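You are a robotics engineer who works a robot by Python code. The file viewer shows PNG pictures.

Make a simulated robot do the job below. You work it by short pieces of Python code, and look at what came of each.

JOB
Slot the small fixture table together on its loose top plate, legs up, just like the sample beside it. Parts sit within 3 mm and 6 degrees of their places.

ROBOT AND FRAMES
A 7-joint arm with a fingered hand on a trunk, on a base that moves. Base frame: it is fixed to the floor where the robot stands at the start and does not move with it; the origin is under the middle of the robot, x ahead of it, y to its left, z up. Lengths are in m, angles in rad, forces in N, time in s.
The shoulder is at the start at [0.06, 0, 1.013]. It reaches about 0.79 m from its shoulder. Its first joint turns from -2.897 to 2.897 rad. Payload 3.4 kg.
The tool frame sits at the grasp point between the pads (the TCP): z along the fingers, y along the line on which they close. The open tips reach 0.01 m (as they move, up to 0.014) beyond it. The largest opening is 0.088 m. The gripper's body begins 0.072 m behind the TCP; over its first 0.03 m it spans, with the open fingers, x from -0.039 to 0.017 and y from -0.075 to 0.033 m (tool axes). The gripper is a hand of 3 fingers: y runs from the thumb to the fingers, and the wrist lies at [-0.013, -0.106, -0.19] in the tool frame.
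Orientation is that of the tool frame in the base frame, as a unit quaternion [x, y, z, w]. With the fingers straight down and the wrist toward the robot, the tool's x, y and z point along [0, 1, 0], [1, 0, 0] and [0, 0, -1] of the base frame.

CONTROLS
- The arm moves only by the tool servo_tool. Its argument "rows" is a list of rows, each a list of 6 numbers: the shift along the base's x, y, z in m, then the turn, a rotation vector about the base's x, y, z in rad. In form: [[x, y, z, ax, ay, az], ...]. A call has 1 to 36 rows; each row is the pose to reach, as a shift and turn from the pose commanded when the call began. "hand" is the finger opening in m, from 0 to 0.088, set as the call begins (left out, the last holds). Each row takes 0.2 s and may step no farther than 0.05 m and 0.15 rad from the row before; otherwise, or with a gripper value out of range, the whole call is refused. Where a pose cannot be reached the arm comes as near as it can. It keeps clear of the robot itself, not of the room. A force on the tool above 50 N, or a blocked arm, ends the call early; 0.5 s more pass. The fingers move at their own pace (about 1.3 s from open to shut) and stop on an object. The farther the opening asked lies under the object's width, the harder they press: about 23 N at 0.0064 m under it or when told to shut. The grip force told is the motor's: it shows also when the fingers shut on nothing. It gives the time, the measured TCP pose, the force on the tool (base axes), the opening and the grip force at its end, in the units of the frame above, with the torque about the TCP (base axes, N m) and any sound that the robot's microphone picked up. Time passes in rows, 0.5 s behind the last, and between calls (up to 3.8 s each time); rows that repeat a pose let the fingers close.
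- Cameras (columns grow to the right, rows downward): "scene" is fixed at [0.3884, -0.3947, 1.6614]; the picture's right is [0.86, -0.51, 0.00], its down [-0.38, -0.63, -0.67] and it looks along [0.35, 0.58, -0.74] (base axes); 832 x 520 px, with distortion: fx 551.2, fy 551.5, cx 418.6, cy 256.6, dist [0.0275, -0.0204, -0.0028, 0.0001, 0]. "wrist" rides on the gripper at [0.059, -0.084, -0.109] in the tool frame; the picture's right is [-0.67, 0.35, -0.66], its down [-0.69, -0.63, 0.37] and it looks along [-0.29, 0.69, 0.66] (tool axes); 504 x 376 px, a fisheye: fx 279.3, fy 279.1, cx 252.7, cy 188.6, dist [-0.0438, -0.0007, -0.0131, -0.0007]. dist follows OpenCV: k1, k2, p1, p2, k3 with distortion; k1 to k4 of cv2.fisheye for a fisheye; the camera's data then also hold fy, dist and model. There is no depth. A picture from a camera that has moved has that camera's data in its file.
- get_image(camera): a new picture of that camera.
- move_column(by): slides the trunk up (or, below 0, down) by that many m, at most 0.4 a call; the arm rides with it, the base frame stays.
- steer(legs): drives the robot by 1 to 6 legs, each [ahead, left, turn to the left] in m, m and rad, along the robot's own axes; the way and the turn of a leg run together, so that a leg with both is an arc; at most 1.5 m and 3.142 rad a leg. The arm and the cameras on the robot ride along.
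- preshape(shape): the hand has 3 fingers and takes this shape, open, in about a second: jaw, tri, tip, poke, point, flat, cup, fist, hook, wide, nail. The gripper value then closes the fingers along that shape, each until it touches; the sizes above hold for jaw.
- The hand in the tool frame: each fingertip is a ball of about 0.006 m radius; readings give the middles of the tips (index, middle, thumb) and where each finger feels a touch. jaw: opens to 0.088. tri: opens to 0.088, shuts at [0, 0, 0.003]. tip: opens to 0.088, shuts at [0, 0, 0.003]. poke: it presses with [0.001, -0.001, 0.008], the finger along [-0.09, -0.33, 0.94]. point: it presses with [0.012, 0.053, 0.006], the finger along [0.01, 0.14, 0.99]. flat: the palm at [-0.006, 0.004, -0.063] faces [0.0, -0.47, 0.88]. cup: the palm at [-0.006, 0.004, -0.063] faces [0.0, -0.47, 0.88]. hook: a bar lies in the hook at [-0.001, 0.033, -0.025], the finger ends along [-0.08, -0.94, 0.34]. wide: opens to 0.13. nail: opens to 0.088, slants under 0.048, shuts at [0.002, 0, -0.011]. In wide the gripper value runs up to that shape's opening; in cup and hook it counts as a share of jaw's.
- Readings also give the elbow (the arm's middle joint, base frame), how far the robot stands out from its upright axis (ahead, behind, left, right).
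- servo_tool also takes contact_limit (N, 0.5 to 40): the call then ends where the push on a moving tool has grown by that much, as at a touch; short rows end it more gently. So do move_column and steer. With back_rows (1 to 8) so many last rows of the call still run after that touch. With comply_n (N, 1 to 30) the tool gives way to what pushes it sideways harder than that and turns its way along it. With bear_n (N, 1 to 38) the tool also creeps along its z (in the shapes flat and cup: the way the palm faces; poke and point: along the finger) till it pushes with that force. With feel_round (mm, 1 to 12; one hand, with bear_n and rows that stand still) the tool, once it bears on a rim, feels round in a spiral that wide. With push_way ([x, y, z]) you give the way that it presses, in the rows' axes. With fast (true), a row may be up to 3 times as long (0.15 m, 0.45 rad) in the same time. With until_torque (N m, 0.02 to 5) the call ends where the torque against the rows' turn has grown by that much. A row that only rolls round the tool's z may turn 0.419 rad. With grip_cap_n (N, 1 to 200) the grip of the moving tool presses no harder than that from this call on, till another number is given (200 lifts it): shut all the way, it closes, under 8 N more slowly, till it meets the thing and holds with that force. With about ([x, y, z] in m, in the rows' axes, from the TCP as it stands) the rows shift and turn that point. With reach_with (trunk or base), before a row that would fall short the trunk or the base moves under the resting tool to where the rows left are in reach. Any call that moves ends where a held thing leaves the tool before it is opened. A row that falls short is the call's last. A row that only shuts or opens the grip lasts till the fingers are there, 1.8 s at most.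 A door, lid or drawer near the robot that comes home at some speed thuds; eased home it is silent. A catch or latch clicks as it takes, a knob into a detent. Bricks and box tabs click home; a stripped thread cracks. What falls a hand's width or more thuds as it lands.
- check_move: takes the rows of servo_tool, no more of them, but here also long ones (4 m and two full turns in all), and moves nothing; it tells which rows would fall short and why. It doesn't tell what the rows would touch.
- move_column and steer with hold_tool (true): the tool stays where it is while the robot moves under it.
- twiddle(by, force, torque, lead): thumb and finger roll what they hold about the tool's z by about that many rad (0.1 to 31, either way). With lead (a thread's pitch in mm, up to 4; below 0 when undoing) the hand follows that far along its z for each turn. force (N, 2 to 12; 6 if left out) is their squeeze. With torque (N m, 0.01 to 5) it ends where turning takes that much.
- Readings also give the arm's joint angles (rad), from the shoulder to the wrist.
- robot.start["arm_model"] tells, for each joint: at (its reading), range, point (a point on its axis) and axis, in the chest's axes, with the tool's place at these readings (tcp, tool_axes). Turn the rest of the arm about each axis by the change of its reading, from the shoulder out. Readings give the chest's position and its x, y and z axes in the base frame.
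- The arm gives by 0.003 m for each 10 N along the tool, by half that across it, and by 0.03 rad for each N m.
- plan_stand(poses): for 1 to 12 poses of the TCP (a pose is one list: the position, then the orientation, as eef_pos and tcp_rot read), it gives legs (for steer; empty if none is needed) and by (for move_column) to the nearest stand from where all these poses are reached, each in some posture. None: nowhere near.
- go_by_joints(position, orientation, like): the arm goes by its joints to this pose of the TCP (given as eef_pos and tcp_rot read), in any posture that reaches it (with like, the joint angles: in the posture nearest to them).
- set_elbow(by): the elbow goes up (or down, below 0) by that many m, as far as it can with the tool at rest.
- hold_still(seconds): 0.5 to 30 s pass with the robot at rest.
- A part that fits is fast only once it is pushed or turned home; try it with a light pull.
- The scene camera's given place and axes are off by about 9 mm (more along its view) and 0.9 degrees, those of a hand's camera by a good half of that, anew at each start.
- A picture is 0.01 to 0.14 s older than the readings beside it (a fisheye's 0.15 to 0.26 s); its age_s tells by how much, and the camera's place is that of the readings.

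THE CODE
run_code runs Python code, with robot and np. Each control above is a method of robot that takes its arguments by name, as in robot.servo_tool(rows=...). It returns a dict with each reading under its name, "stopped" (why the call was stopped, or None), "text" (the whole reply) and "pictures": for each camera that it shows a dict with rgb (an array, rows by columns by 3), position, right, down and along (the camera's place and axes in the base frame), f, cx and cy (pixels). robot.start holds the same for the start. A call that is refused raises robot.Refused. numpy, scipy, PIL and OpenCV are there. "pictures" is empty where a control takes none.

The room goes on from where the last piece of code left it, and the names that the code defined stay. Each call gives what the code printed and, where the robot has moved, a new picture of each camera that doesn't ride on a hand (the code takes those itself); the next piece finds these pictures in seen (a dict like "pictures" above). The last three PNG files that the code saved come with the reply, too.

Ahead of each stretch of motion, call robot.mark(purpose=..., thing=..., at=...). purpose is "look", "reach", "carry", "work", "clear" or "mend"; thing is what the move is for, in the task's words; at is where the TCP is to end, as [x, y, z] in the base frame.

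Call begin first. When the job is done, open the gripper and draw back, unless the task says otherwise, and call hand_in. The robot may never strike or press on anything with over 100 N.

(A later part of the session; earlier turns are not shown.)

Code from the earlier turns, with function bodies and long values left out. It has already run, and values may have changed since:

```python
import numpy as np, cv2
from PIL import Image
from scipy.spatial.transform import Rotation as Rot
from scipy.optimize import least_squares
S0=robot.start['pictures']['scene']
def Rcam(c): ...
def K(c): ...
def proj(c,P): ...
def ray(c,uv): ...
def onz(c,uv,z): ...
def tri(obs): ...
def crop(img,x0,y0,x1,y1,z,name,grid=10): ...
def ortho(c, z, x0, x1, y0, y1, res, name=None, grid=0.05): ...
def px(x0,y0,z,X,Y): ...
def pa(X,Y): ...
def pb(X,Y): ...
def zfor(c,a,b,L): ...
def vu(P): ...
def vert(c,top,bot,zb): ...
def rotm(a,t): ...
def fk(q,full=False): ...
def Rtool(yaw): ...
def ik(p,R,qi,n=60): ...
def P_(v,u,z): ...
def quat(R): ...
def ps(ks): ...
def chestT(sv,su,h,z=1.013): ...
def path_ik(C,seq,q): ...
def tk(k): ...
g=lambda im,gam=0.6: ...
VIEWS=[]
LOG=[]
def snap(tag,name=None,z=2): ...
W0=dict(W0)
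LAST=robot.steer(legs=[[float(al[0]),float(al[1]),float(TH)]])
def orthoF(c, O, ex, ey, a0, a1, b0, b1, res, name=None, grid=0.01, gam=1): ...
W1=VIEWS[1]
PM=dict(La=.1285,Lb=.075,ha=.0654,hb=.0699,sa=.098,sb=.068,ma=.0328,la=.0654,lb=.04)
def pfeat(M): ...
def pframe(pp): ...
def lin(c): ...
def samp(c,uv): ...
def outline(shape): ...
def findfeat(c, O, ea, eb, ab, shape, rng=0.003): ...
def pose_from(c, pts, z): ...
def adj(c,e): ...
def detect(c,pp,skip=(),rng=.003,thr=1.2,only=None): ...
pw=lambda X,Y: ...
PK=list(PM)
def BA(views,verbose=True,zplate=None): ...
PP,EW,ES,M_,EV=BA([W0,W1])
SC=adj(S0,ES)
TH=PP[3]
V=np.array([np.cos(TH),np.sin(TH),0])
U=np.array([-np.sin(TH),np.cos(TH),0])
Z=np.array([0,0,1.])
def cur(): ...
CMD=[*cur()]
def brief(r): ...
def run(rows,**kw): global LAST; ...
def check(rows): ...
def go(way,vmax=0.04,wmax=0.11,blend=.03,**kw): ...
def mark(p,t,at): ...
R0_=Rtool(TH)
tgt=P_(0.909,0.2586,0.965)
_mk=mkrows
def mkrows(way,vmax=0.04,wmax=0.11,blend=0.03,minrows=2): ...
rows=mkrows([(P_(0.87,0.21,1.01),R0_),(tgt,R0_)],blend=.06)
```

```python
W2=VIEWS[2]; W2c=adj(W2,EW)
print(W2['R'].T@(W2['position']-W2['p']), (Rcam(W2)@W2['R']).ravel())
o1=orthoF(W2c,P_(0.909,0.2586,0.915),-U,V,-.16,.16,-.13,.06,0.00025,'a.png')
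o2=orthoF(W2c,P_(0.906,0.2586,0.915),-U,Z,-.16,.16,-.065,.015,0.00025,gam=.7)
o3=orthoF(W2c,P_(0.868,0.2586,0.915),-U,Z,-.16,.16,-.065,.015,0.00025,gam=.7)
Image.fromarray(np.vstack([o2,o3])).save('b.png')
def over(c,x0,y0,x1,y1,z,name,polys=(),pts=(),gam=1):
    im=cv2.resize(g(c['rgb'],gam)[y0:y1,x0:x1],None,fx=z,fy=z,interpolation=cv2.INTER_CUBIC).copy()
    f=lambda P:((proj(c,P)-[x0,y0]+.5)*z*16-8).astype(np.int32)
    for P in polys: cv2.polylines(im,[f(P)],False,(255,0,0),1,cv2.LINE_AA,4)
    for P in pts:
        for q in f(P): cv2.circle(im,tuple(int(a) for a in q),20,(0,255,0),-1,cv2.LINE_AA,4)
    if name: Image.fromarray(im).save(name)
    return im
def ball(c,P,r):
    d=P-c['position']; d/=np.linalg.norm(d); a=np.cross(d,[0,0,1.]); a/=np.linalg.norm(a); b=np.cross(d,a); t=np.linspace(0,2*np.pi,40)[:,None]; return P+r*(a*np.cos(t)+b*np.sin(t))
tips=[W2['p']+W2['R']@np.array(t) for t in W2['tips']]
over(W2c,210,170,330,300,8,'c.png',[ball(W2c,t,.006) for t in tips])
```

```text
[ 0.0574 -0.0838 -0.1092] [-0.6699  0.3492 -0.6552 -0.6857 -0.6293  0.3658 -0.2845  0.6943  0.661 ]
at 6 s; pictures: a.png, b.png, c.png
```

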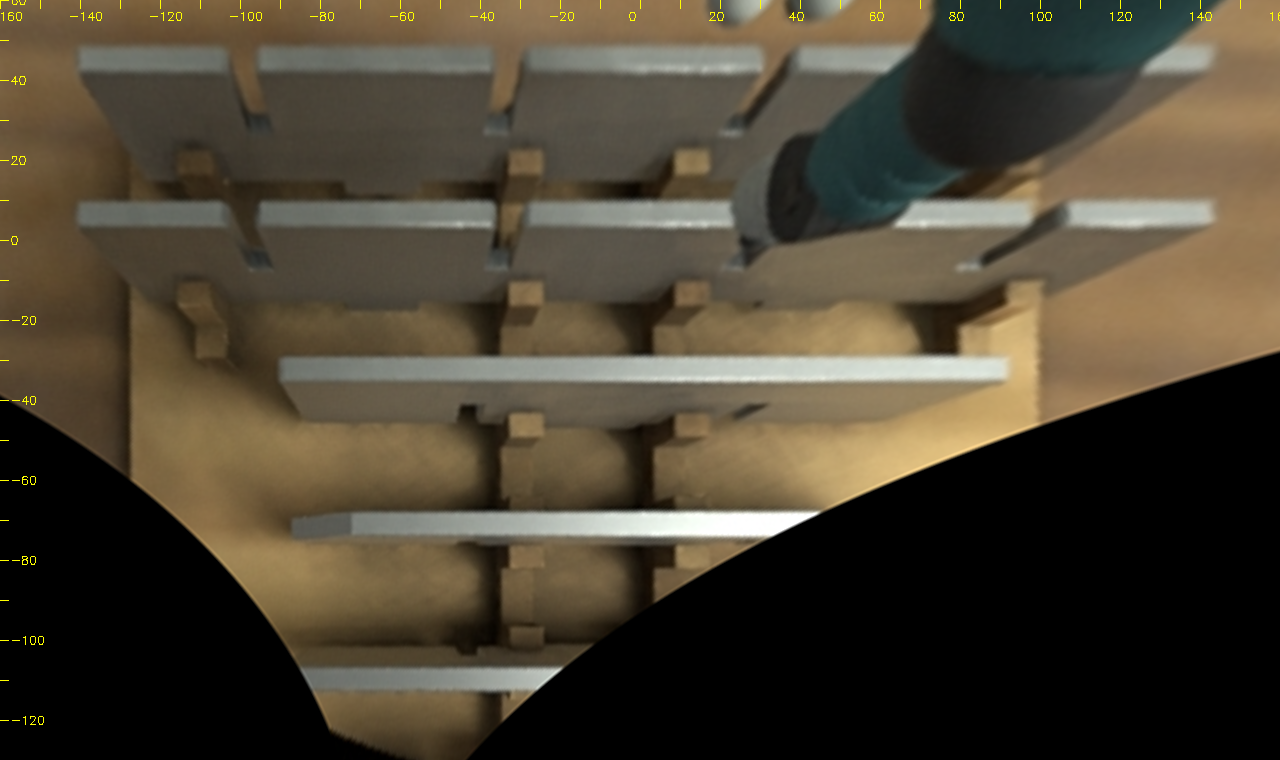

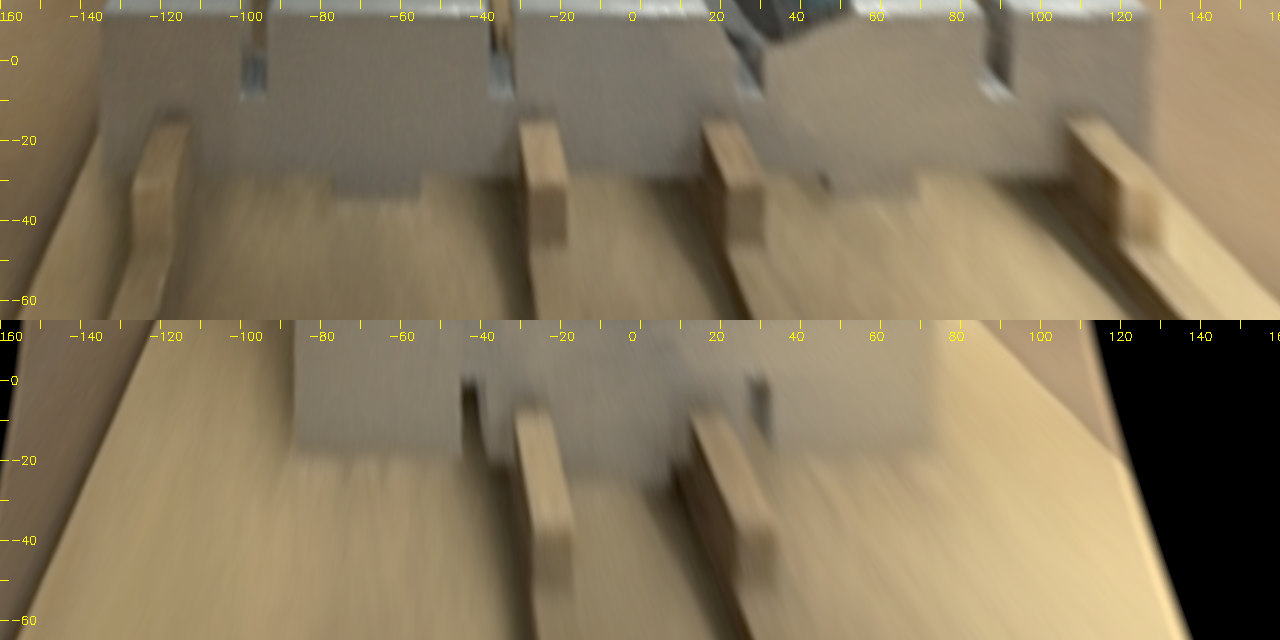

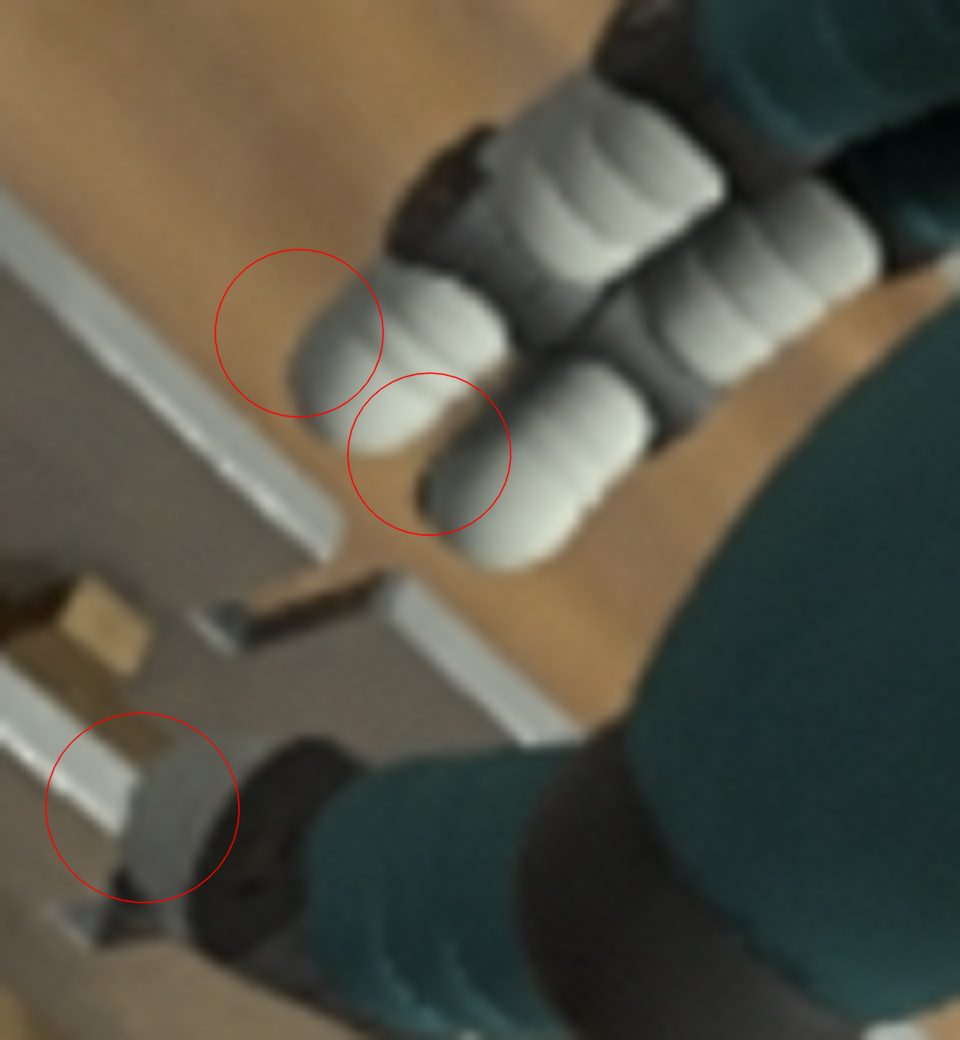

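```python
w=robot.get_image(camera='wrist'); print(w['text'],w['taken'], w['pictures']['wrist']['position']-W2['position'], np.abs(w['pictures']['wrist']['rgb'].astype(float)-W2['rgb']).mean())
MP=VIEWS[0]['R'].T@(VIEWS[0]['position']-VIEWS[0]['p']); MR=Rcam(VIEWS[0])@VIEWS[0]['R']
def toolpose(c):
    R=Rcam(c).T@MR; return c['position']-R@MP,R
print(vu(toolpose(W2)[0]))
crop(W2['rgb'],235,190,300,250,18,'a.png',grid=5)
crop(W1['rgb'],255,160,320,220,18,'b.png',grid=5)
crop(W1['rgb'],190,295,255,355,18,'c.png',grid=5)
```

```text
taken  [0. 0. 0.] 13.673320879770348
[0.9088 0.258  0.9656]
at 6 s; pictures: a.png, b.png, c.png
```

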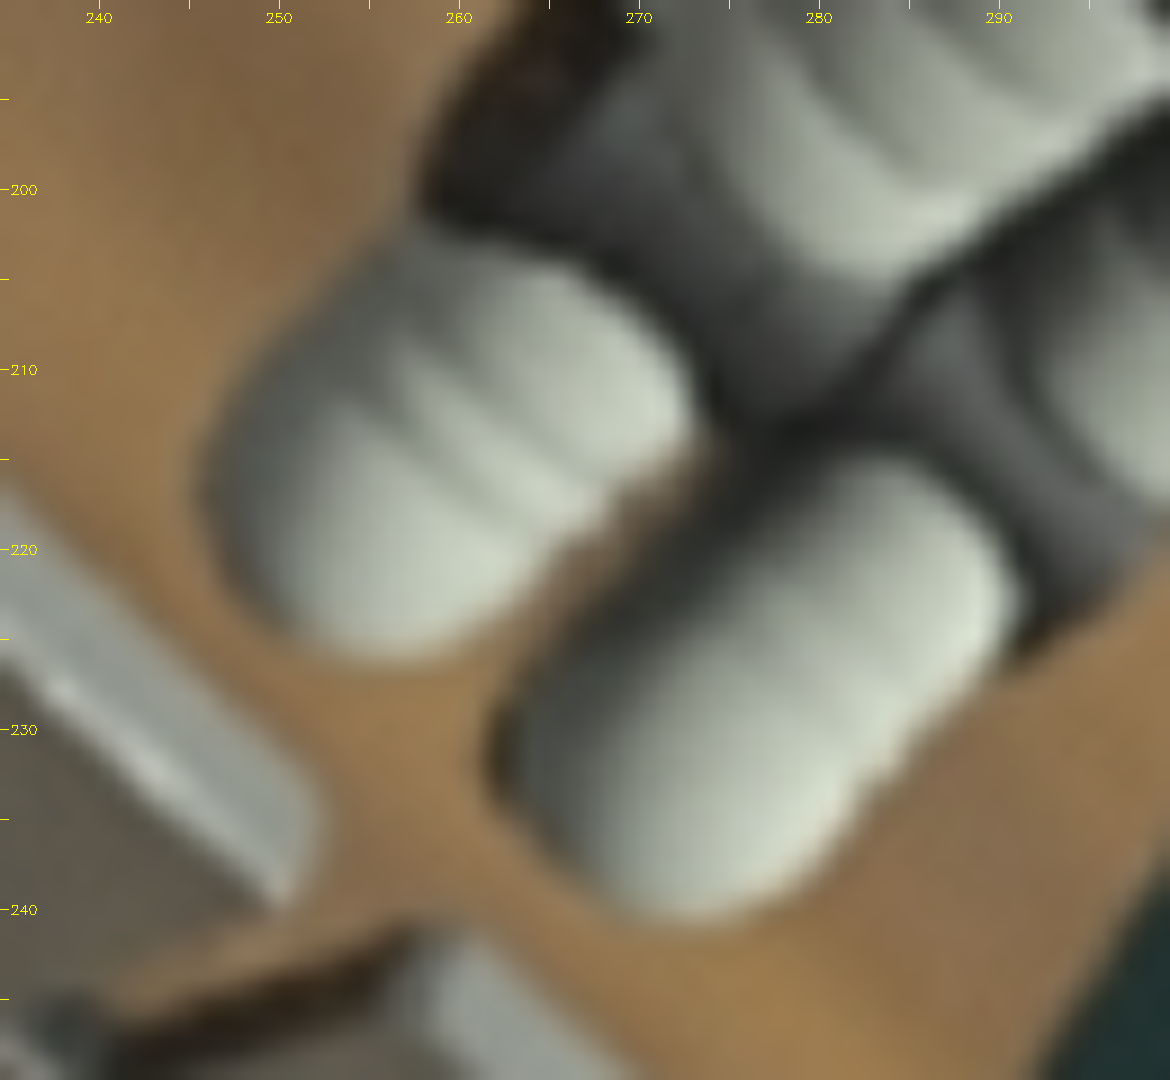

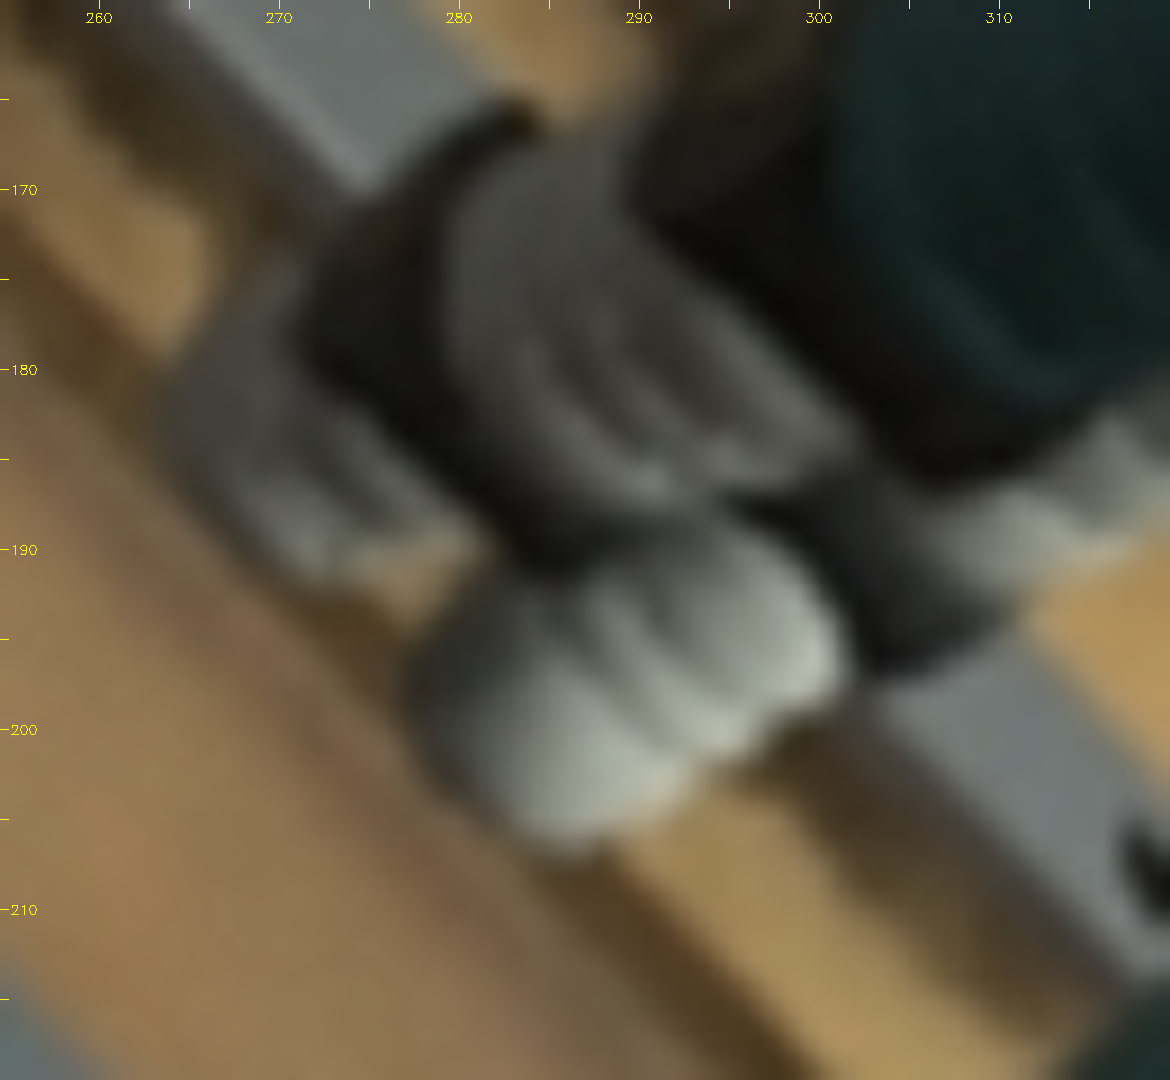

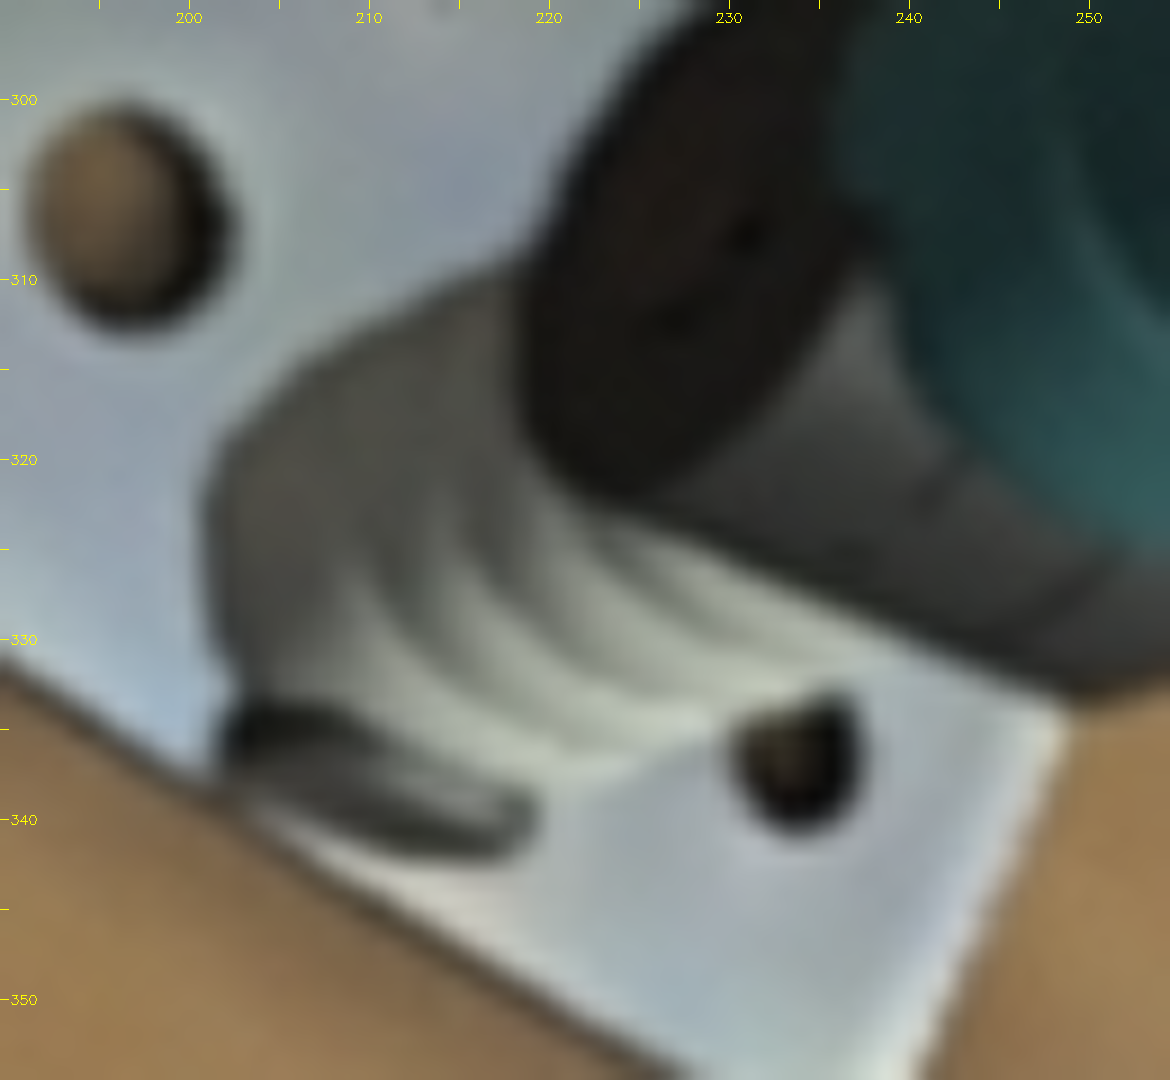

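```python
W2['tipobs']={0:(255.5,216.5),1:(273,231)}; W1['tipobs']={0:(272.5,183),1:(286.5,197.5),2:(215,326)}
RG=dict(t=.006,H=.042,LL=.137,CL=.087,nw=.0037,nd=.021,td=.005,lt=.0115,mt=.0145,st=.0085,ch=.016,cv=.016,cnd=.021)
def poly(kind,G=None,M=None):
    G=G or RG; M=M or PM; H=G['H']; w=G['nw']; td=G['td']   # z=0 at the top edge, a along the rib
    if kind=='long':
        L=G['LL']; P=[(-L,0)]
        for n in(-M['sa'],-M['ma'],M['ma'],M['sa']): P+=[(n-w,0),(n-w,-G['nd']),(n+w,-G['nd']),(n+w,0)]
        P+=[(L,0),(L,-H)]
        for n in(M['la'],-M['la']): P+=[(n+G['lt'],-H),(n+G['lt'],-H-td),(n-G['lt'],-H-td),(n-G['lt'],-H)]
        P+=[(-L,-H)]
    else:
        L=G['CL']; nb=lambda n:[(n+w,-H),(n+w,-G['cnd']),(n-w,-G['cnd']),(n-w,-H)]; tb=lambda n,h:[(n+h,-H),(n+h,-H-td),(n-h,-H-td),(n-h,-H)]
        if kind=='mid': P=[(-L,0),(L,0),(L,-H)]+nb(M['lb'])+tb(0,G['mt'])+nb(-M['lb'])+[(-L,-H)]
        else: P=[(-L,-G['cv']),(-L+G['ch'],0),(L-G['ch'],0),(L,-G['cv']),(L,-H)]+tb(M['sb'],G['st'])+nb(M['lb'])+nb(-M['lb'])+tb(-M['sb'],G['st'])+[(-L,-H)]
    return np.array(P)
def verts(kind,G=None,M=None):
    G=G or RG; P=poly(kind,G,M); n=len(P)
    return np.r_[np.c_[P[:,0],np.full(n,-G['t']/2),P[:,1]],np.c_[P[:,0],np.full(n,G['t']/2),P[:,1]]]
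def edges(kind):
    n=len(poly(kind)); return [(i,(i+1)%n) for i in range(n)]+[(n+i,n+(i+1)%n) for i in range(n)]+[(i,i+n) for i in range(n)]
def inpoly(P,q):
    x,y=q[...,0,None],q[...,1,None]; x1,y1=P[:,0],P[:,1]; x2,y2=np.roll(x1,-1),np.roll(y1,-1)
    return (((y1>y)!=(y2>y))&(x<(x2-x1)*(y-y1)/(y2-y1+1e-15)+x1)).sum(-1)%2==1
def hidden(C,Pw,solids):
    out=np.zeros(len(Pw),bool); d=C-Pw; d/=np.linalg.norm(d,axis=1,keepdims=True)
    for P2,t,O,R in solids:
        p=(Pw-O)@R; dl=d@R; dy=np.where(np.abs(dl[:,1])<1e-6,1e-6,dl[:,1])
        s1=(-t/2+2e-5-p[:,1])/dy; s2=(t/2-2e-5-p[:,1])/dy; lo=np.maximum(np.minimum(s1,s2),2e-4); hi=np.minimum(np.maximum(s1,s2),.3); ok=hi>lo
        ss=lo[:,None]+(hi-lo)[:,None]*np.linspace(0,1,9); q=p[:,None,[0,2]]+ss[...,None]*dl[:,None,[0,2]]
        out|=ok&inpoly(P2,q).any(1)
    return out
def box(O,R,hx,hy,z0,z1): return (np.array([(-hx,z0),(hx,z0),(hx,z1),(-hx,z1)]),2*hy,O,R)
def handmask(c,uv):
    m=c.get('mask'); out=np.zeros(len(uv),bool)
    if m is not None:
        for P in m: out|=inpoly(np.array(P,float),uv)
    return out
def search(c,uv,nrm,rng,minG=4):
    s=np.arange(-rng-1,rng+1.01,.25); tg=np.c_[-nrm[:,1],nrm[:,0]]
    I=sum(samp(c,uv[:,None]+s[None,:,None]*nrm[:,None]+k*tg[:,None]) for k in(-.8,0,.8))/3
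    Gm=np.linalg.norm(np.gradient(I,.25,axis=1),axis=2); loc=np.zeros_like(Gm,bool); loc[:,1:-1]=(Gm[:,1:-1]>=Gm[:,:-2])&(Gm[:,1:-1]>Gm[:,2:]); loc&=np.abs(s)<=rng
    sc=np.where(loc,Gm*np.exp(-.5*(s/(.7*rng))**2),0); i=np.clip(sc.argmax(1),1,len(s)-2); j=np.arange(len(uv)); a,b,d=Gm[j,i-1],Gm[j,i],Gm[j,i+1]
    off=s[i]+.25*np.clip(.5*(a-d)/(a-2*b+d-1e-9),-1,1); return off,np.where(sc.max(1)>0,b,0)
def inimg(c,uv):
    h,w_=c['rgb'].shape[:2]; ok=(uv[:,0]>4)&(uv[:,0]<w_-5)&(uv[:,1]>4)&(uv[:,1]<h-5)
    if c['model']=='fisheye': ok&=np.hypot(uv[:,0]-c['cx'],uv[:,1]-c['cy'])<272
    return ok&~handmask(c,uv)
def edgepts(c,Vw,E,solids,step=2.5,endgap=1.5):
    I=[];T=[]; uvv=proj(c,Vw)
    for i,j in E:
        L=np.linalg.norm(uvv[i]-uvv[j])
        if L<2*endgap+.5: continue
        n=max(1,int((L-2*endgap)/step)+1); ts=np.linspace(endgap/L,1-endgap/L,n) if n>1 else [.5]
        I+=[(i,j)]*n; T+=list(ts)
    I=np.array(I);T=np.array(T)[:,None]; Pw=Vw[I[:,0]]*(1-T)+Vw[I[:,1]]*T; uv=proj(c,Pw)
    dirw=Vw[I[:,1]]-Vw[I[:,0]]; dirw/=np.linalg.norm(dirw,axis=1,keepdims=True); tg=proj(c,Pw+dirw*1e-4)-uv; tg/=np.linalg.norm(tg,axis=1,keepdims=True)
    ok=inimg(c,uv)&~hidden(c['position'],Pw,solids); return I[ok],T[ok],uv[ok],np.c_[-tg[ok,1],tg[ok,0]]
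def measure(c,Vw,E,solids,rng,minG=5,sep=2.2):
    I,T,uv,n=edgepts(c,Vw,E,solids)
    if len(uv)==0: return None
    # leave out points with a parallel neighbour edge too near to tell apart
    D=uv[None]-uv[:,None]; dn=np.abs((D*n[:,None]).sum(2)); dt=np.abs(D[...,0]*n[:,None,1]-D[...,1]*n[:,None,0]); other=(I[None]!=I[:,None]).any(2); par=np.abs(n@n.T)>.9
    ok=~((dn<sep)&(dt<2)&other&par).any(1)
    off,G=search(c,uv,n,rng); ok&=G>minG
    return dict(I=I[ok],T=T[ok],obs=(uv+off[:,None]*n)[ok],n=n[ok],w=np.minimum(1,G[ok]/20))
def eres(c,Vw,m): return ((proj(c,Vw[m['I'][:,0]]*(1-m['T'])+Vw[m['I'][:,1]]*m['T'])-m['obs'])*m['n']).sum(1)*m['w']
def drawm(c,items,solids,name,z=3,box_=None,gam=.8):
    x0,y0,x1,y1=box_ or (0,0,c['rgb'].shape[1],c['rgb'].shape[0]); im=cv2.resize(g(c['rgb'],gam)[y0:y1,x0:x1],None,fx=z,fy=z,interpolation=cv2.INTER_CUBIC).copy()
    for Vw,E in items:
        I,T,uv,n=edgepts(c,Vw,E,solids,step=2,endgap=.3)
        for q in (uv-[x0,y0]+.5)*z*16-8: cv2.circle(im,(int(q[0]),int(q[1])),14,(255,0,0),-1,cv2.LINE_AA,4)
    Image.fromarray(im).save(name)
# hand-picked top-face corners for a first joint fit
O_=P_(0.909,0.2586,0.915); tp=lambda X,Y:proj(W2c,O_-U*(-.16+X*.00025)+V*(.06-Y*.00025))[0]
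PTS=[(tp(80,59),pa(525,140)),(tp(1213,57),pa(1050,450)),(tp(78,214),pa(450,183)),(tp(1213,214),pa(976,503)),(tp(280,369),pa(465,283)),(tp(1008,369),pa(797,492))]
def tipres(ew):
    R=[]
    for c in VIEWS:
        for k,uv in c.get('tipobs',{}).items():
            p,Rt=toolpose(c); R.append((proj(adj(c,ew),p+Rt@np.array(c['tips'][k]))[0]-uv)/1.5)
    return np.concatenate(R)
def r_(x):
    pp,ew,es=x[:4],x[4:10],x[10:16]; M=dict(zip(PK,x[16:25])); ev=x[25:43].reshape(-1,6); Q=x[43:].reshape(-1,3); O,ea,eb=pframe(pp); f=pfeat(M); R=[]
    for i,c in enumerate([S0,W0,W1]):
        cc=adj(c,es) if i==0 else adj(c,ew+ev[i-1]); ks=list(c['det']); ab=np.array([f[k][0] for k in ks]); R.append(((proj(cc,O+ab[:,:1]*ea+ab[:,1:]*eb)-np.array([c['det'][k] for k in ks]))/.15).ravel())
    R+=[(proj(adj(W2,ew+ev[2]),Q)-[p[0] for p in PTS]).ravel()/.5,(proj(adj(S0,es),Q)-[p[1] for p in PTS]).ravel()/.7,(Q[:,2]-Q[:,2].mean())/.0003,tipres(ew)]
    R+=[ew[:3]/.004,ew[3:]/.006,es[:3]/.006,es[3:]/.009,ev[:,:3].ravel()/.0004,ev[:,3:].ravel()/.001]
    return np.concatenate(R)
s=least_squares(r_,np.r_[PP,EW,ES,[PM[k] for k in PK],np.zeros(18),np.array([onz(SC,p[1],.915)[0] for p in PTS]).ravel()],x_scale=.001); x=s.x; sd=np.sqrt(np.diag(np.linalg.inv(s.jac.T@s.jac)))
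print(x[:4],x[4:10],x[10:16],x[16:25],x[25:43]*1000,sep='\n'); print('sd',sd[:16]); Q=x[43:].reshape(-1,3); print(np.array([vu(q) for q in Q])); print(tipres(x[4:10])*1.5, s.cost)
```

```text
[ 0.6964 -0.0009  0.8597  0.2636]
[-0.0045 -0.0012  0.0013  0.0055  0.0048  0.0093]
[-0.0063 -0.007   0.0013  0.0088  0.0026  0.0168]
[0.1287 0.0745 0.0654 0.0696 0.098  0.0676 0.0327 0.0654 0.0399]
[ 0.0428  0.1734 -0.3695 -0.0388 -0.4642  0.6462  0.3956 -0.4707  0.3922  0.5232  1.2215 -0.5489 -0.3545  0.4027  0.0277 -0.4822 -0.4688  0.175 ]
sd [0.0014 0.0007 0.0015 0.0014 0.0004 0.0006 0.0015 0.0016 0.0012 0.0012 0.0024 0.0019 0.0014 0.0017 0.0021 0.0018]
[[0.9515 0.4011 0.9152]
 [0.9509 0.1233 0.9153]
 [0.9134 0.4016 0.9152]
 [0.9125 0.1233 0.9152]
 [0.8752 0.352  0.9151]
 [0.8747 0.1735 0.9152]]
[ 0.608  -0.2001 -0.736  -0.4797  0.103   1.0992  0.2136 -0.9185 -1.4306 -0.6569] 35.34826632587017
at 6 s; pictures: none, as the robot has not moved
```

```python
PP,EW,ES=x[:4].copy(),x[4:10].copy(),x[10:16].copy(); PM.update(dict(zip(PK,map(float,x[16:25])))); SC=adj(S0,ES); W2c=adj(W2,EW)
HM_open26=[[(243,210),(262,185),(295,160),(355,135),(415,152),(504,185),(504,376),(430,376),(388,270),(320,308),(278,305),(232,292),(222,280),(228,260),(285,258),(295,238),(272,244),(244,226)]]
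W2c['mask']=HM_open26
def frame(y): # v,u,z, rx, ry, rz  (rib x along U, y along -V, z up)
    return P_(*y[:3]),Rot.from_rotvec(V*y[3]+U*y[4]+Z*y[5]).as_matrix()@np.c_[U,-V,Z]
KINDS=['long','long','mid','end','mid','end']
RACK=np.array([[.9512-.0381*i,.2625,.9152,0,0,0] for i in range(6)])
def racksolids(RK,G,present=range(6)):
    S=[(poly(KINDS[i],G),G['t'],*frame(RK[i])) for i in present]
    for i in range(6):
        for du in (-.024,.024)+((-.119,.119) if i<2 else ()):
            for dv in(-.0075,.0075): S.append(box(P_(RACK[i,0]+dv,RACK[i,1]+du,RACK[i,2]),np.c_[U,-V,Z],.006,.0045,-.05,-.025))
    return S
def wv(kind,y,G): O,R=frame(y); return O+verts(kind,G)@R.T
GK=list(RG)
RK=RACK.copy(); G=dict(RG)
for it,rng in enumerate([4,3,2,1.5,1.5]):
    sol=racksolids(RK,G); ms=[measure(W2c,wv(KINDS[i],RK[i],G),edges(KINDS[i]),sol,rng) for i in range(5)]; ms2=[measure(SC,wv(KINDS[i],RK[i],G),edges(KINDS[i]),sol,1.2,sep=2) for i in range(6)]
    def r_(x):
        R_=x[:36].reshape(6,6); G_=dict(zip(GK,x[36:36+len(GK)])); sc=adj(SC,np.r_[0,0,0,x[-2:],0])
        return np.concatenate([eres(W2c,wv(KINDS[i],R_[i],G_),ms[i])/.3 for i in range(5)]+[eres(sc,wv(KINDS[i],R_[i],G_),ms2[i])/.5 for i in range(6)]+[((R_-RACK)/[.003,.003,.002,.003,.01,.01]).ravel(),(R_[:,2]-R_[:,2].mean())/.0001,(x[36:36+len(GK)]-[RG[k] for k in GK])/.002,x[-2:]/.001])
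    s=least_squares(r_,np.r_[RK.ravel(),[G[k] for k in GK],0,0],x_scale=.001,loss='cauchy',max_nfev=15); RK=s.x[:36].reshape(6,6); G=dict(zip(GK,s.x[36:36+len(GK)]))
print(RK); print({k:round(float(v)*1000,2) for k,v in G.items()},s.x[-2:])
drawm(W2c,[(wv(KINDS[i],RK[i],G),edges(KINDS[i])) for i in range(6)],racksolids(RK,G),'a.png',4,(0,70,350,376))
drawm(SC,[(wv(KINDS[i],RK[i],G),edges(KINDS[i])) for i in range(6)],racksolids(RK,G),'b.png',9,(290,125,445,245))
```

```text
[[ 0.9506  0.2632  0.9171  0.0019 -0.0024 -0.0011]
 [ 0.9128  0.2632  0.9171  0.0007 -0.0046 -0.0015]
 [ 0.8758  0.2628  0.915   0.0001  0.0007 -0.0022]
 [ 0.8376  0.2631  0.9149 -0.0006 -0.0006 -0.0028]
 [ 0.7992  0.2627  0.9153  0.0019 -0.0095 -0.0018]
 [ 0.761   0.2621  0.9159  0.     -0.0047 -0.0053]]
{'t': 6.0, 'H': 43.13, 'LL': 138.3, 'CL': 89.74, 'nw': 3.47, 'nd': 22.64, 'td': 6.67, 'lt': 11.88, 'mt': 14.5, 'st': 8.5, 'ch': 18.1, 'cv': 18.22, 'cnd': 21.27} [0.001  0.0009]
at 6 s; pictures: a.png, b.png
```

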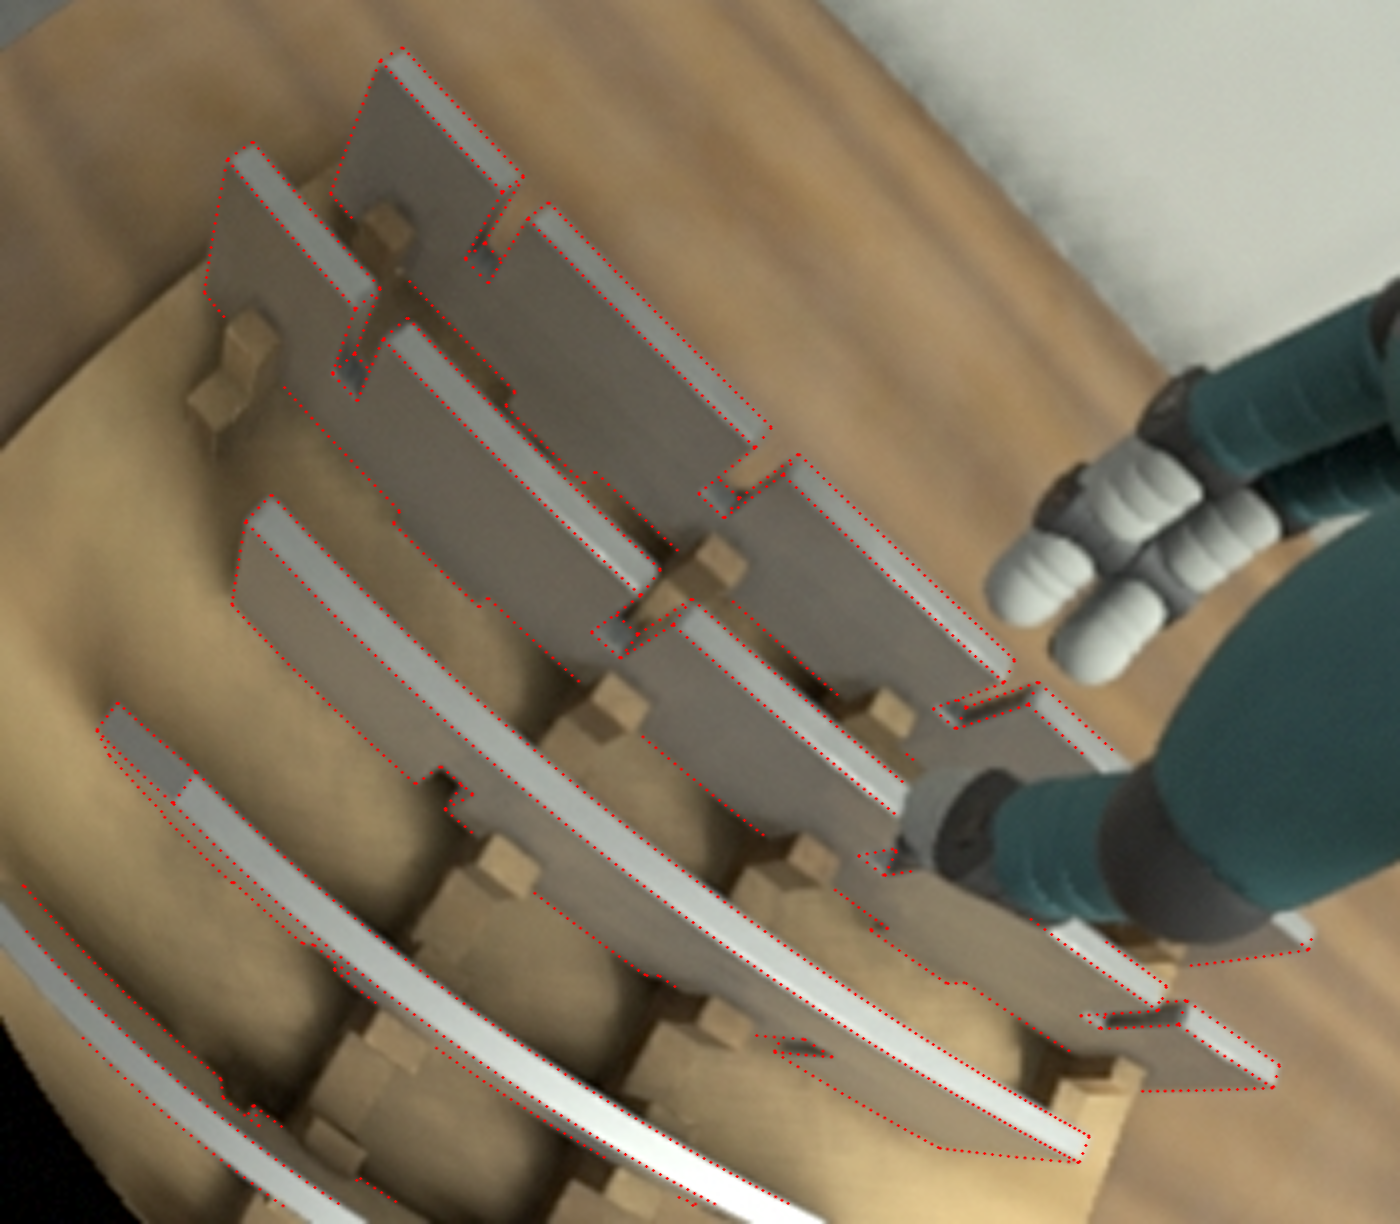

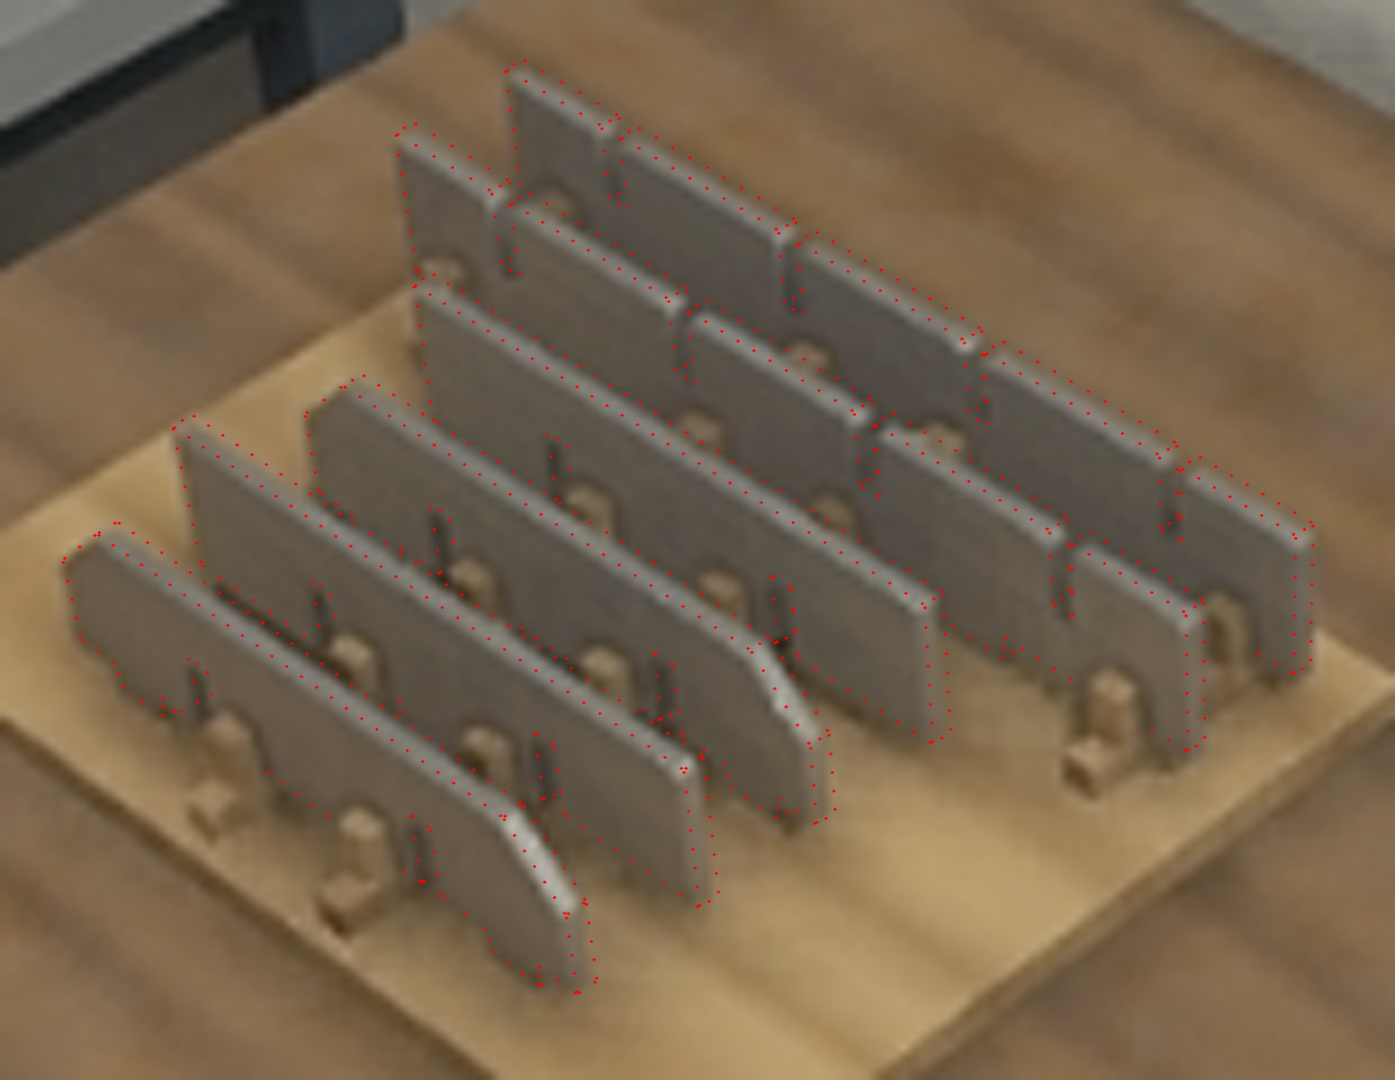

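```python
sc=adj(seen['scene'],ES); p,Rt=toolpose(W2)
tips=[p+Rt@np.array(t) for t in W2['tips']]
gridl=[np.array([p+Rt@np.array([0,y,z]) for z in(-.06,.01)]) for y in(-.04,-.02,0,.02,.04)]+[np.array([p+Rt@np.array([0,y,z]) for y in(-.05,.05)]) for z in(-.04,-.02,0)]
a=over(sc,340,95,410,165,10,None,[ball(sc,t,.006) for t in tips]+gridl,gam=.7); b=over(sc,340,95,410,165,10,None,gam=.7)
Image.fromarray(np.hstack([a,b])).save('a.png')
```

```text
at 6 s; pictures: a.png
```

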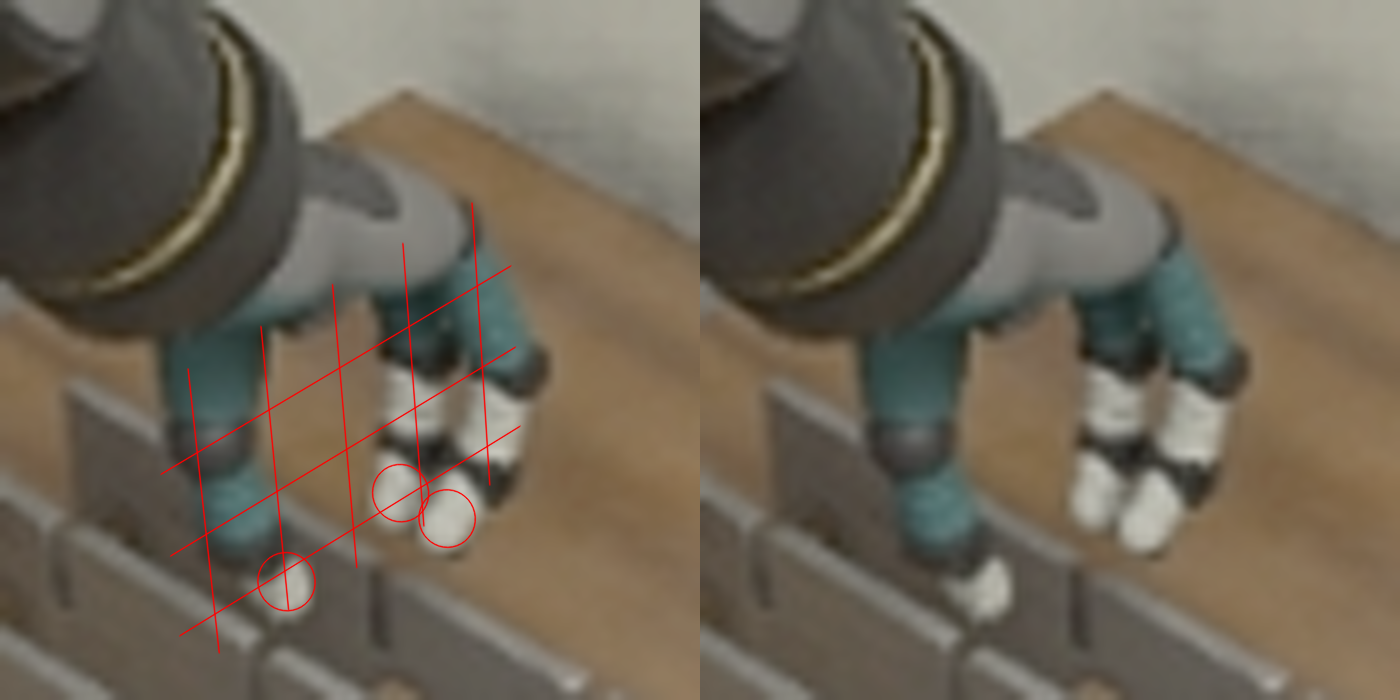

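```python
RG.update({k:float(v) for k,v in G.items()})
gp=P_(0.9131,0.2635,0.9065)
mark('reach','first long rib',gp)
go([(P_(0.9131,0.2635,0.935),R0_),(gp,R0_)],vmax=.015,hand=0.015,contact_limit=5)
c=snap('atB','a.png',3); print(vu(toolpose(c)[0]))
```

```text
t 9.2 stop: None | vuz [0.9121 0.2632 0.9079] cmd [0.9131 0.2635 0.9065] dR [-0.004  -0.002   0.0007] 
  F(vuz) [-0.6  1.   0.4] T [-0.   -0.01 -0.02] open 0.0145 grip 0.1 tips [[0.0048, 0.0135, 0.0029], [-0.0088, 0.0138, 0.0026], [0.0, -0.014, 0.0039]] 
  q [0.042, 0.843, 0.675, 1.216, -1.054, 0.784, 0.935] trunk [-0.486, 0.104]
  * touch: [-, [-0.0094, 0.0346, -0.0094], -]
  * joints allow a turn about the tool's z of: [0.873, -1.222]
[0.9126 0.2624 0.9071]
at 9 s; pictures: scene, a.png
```

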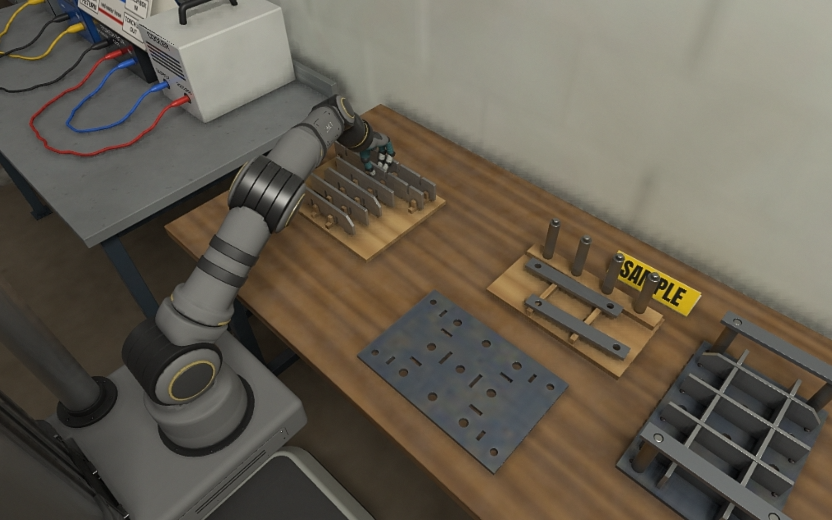

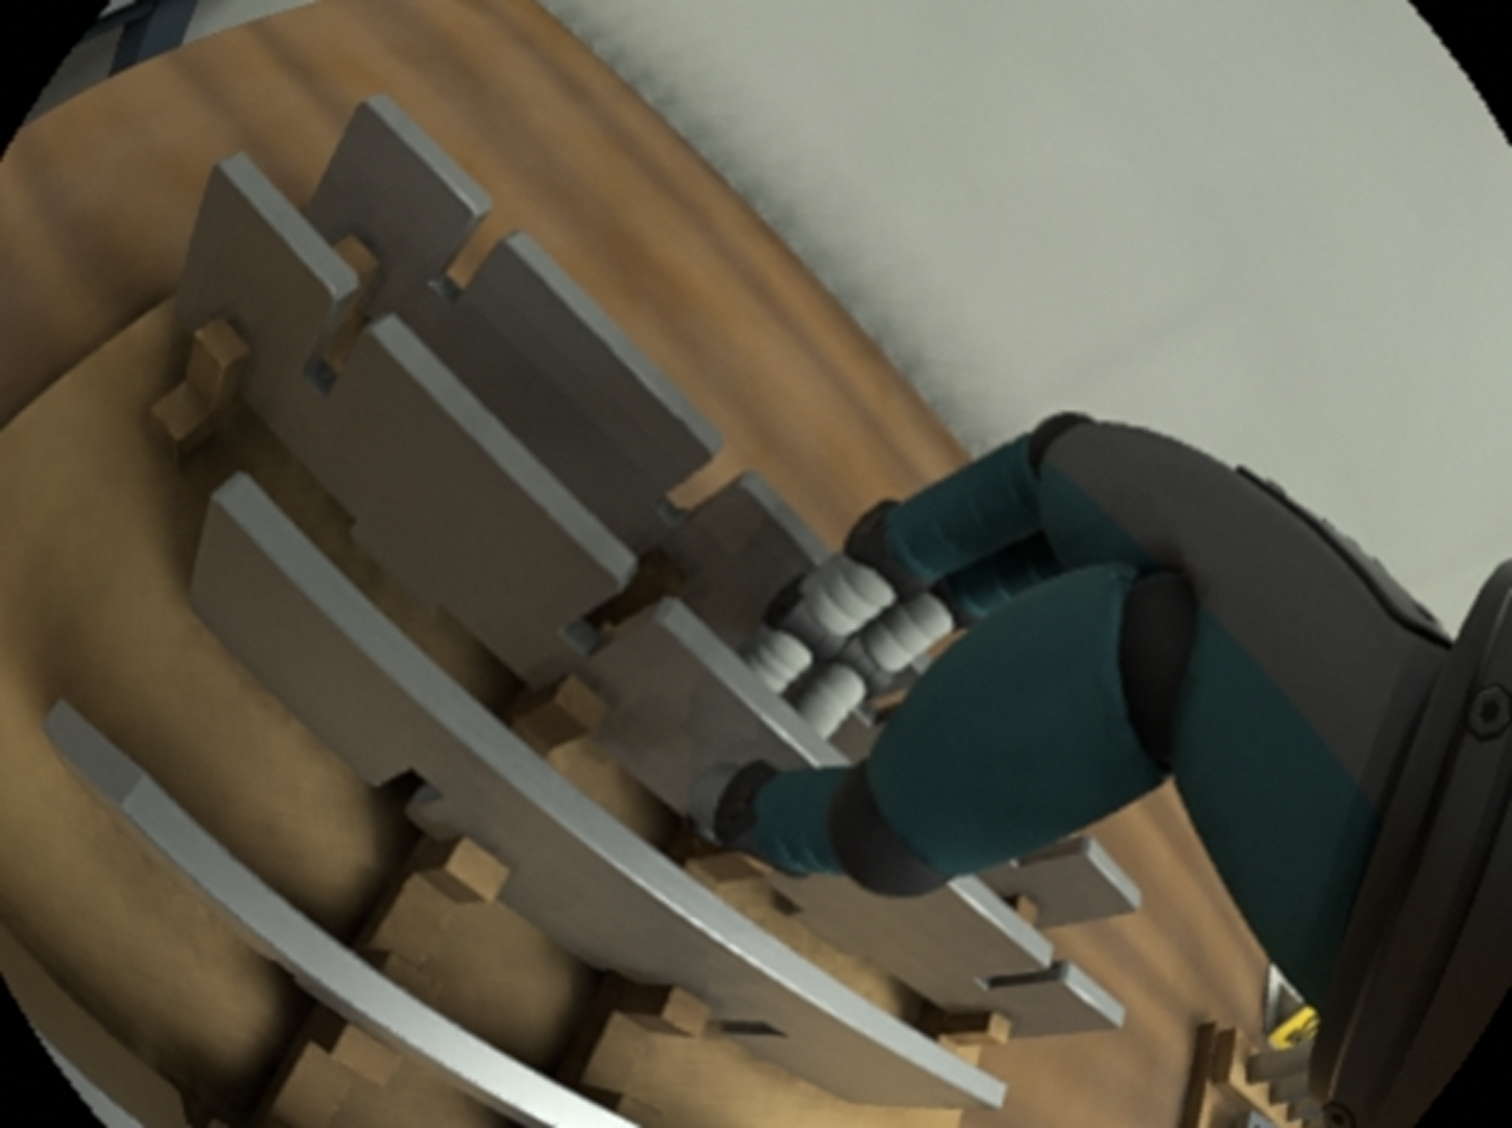

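```python
run([[0]*6],hand=0.0)
c=snap('gripB'); print(vu(toolpose(c)[0]))
mark('carry','first long rib',P_(0.9131,0.2635,0.975))
go([(P_(0.9131,0.2635,0.975),R0_)],vmax=.02)
c=snap('liftB','a.png',3); print(vu(toolpose(c)[0]))
```

```text
t 10.6 stop: None | vuz [0.9117 0.2634 0.9078] cmd [0.9131 0.2635 0.9065] dR [-0.0028 -0.0004  0.0007] 
  F(vuz) [0.6 0.4 0.7] T [-0.01 -0.04  0.01] open 0.0 grip 23.4 tips [[0.0047, 0.0066, 0.003], [-0.0074, 0.0063, 0.0041], [0.0, -0.0071, 0.0023]] 
  q [0.042, 0.841, 0.675, 1.22, -1.054, 0.782, 0.939] trunk [-0.486, 0.104]
  * mean force: [0.23, -0.25, 0.29]
  * touch: [[0.0048, 0.0032, 0.0033], [-0.0075, 0.0032, 0.0034], [0.0002, -0.0031, 0.0019]]
  * joints allow a turn about the tool's z of: [0.873, -1.222]
[0.9123 0.2626 0.9071]
t 12.2 stop: None | vuz [0.9136 0.2625 0.9774] cmd [0.9131 0.2635 0.975 ] dR [-0.0028 -0.0004  0.0007] 
  F(vuz) [ 0.6 -0.7  0. ] T [-0.02  0.01 -0.01] open 0.0 grip 23.4 tips [[0.0048, 0.001, 0.0023], [-0.0087, 0.0027, 0.0023], [-0.0012, 0.0013, 0.0]] 
  q [0.045, 0.785, 0.735, 1.091, -0.949, 0.932, 0.792] trunk [-0.486, 0.104]
  * joints allow a turn about the tool's z of: [0.698, -1.047]
[0.913  0.2628 0.9769]
at 12 s; pictures: scene, a.png
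```

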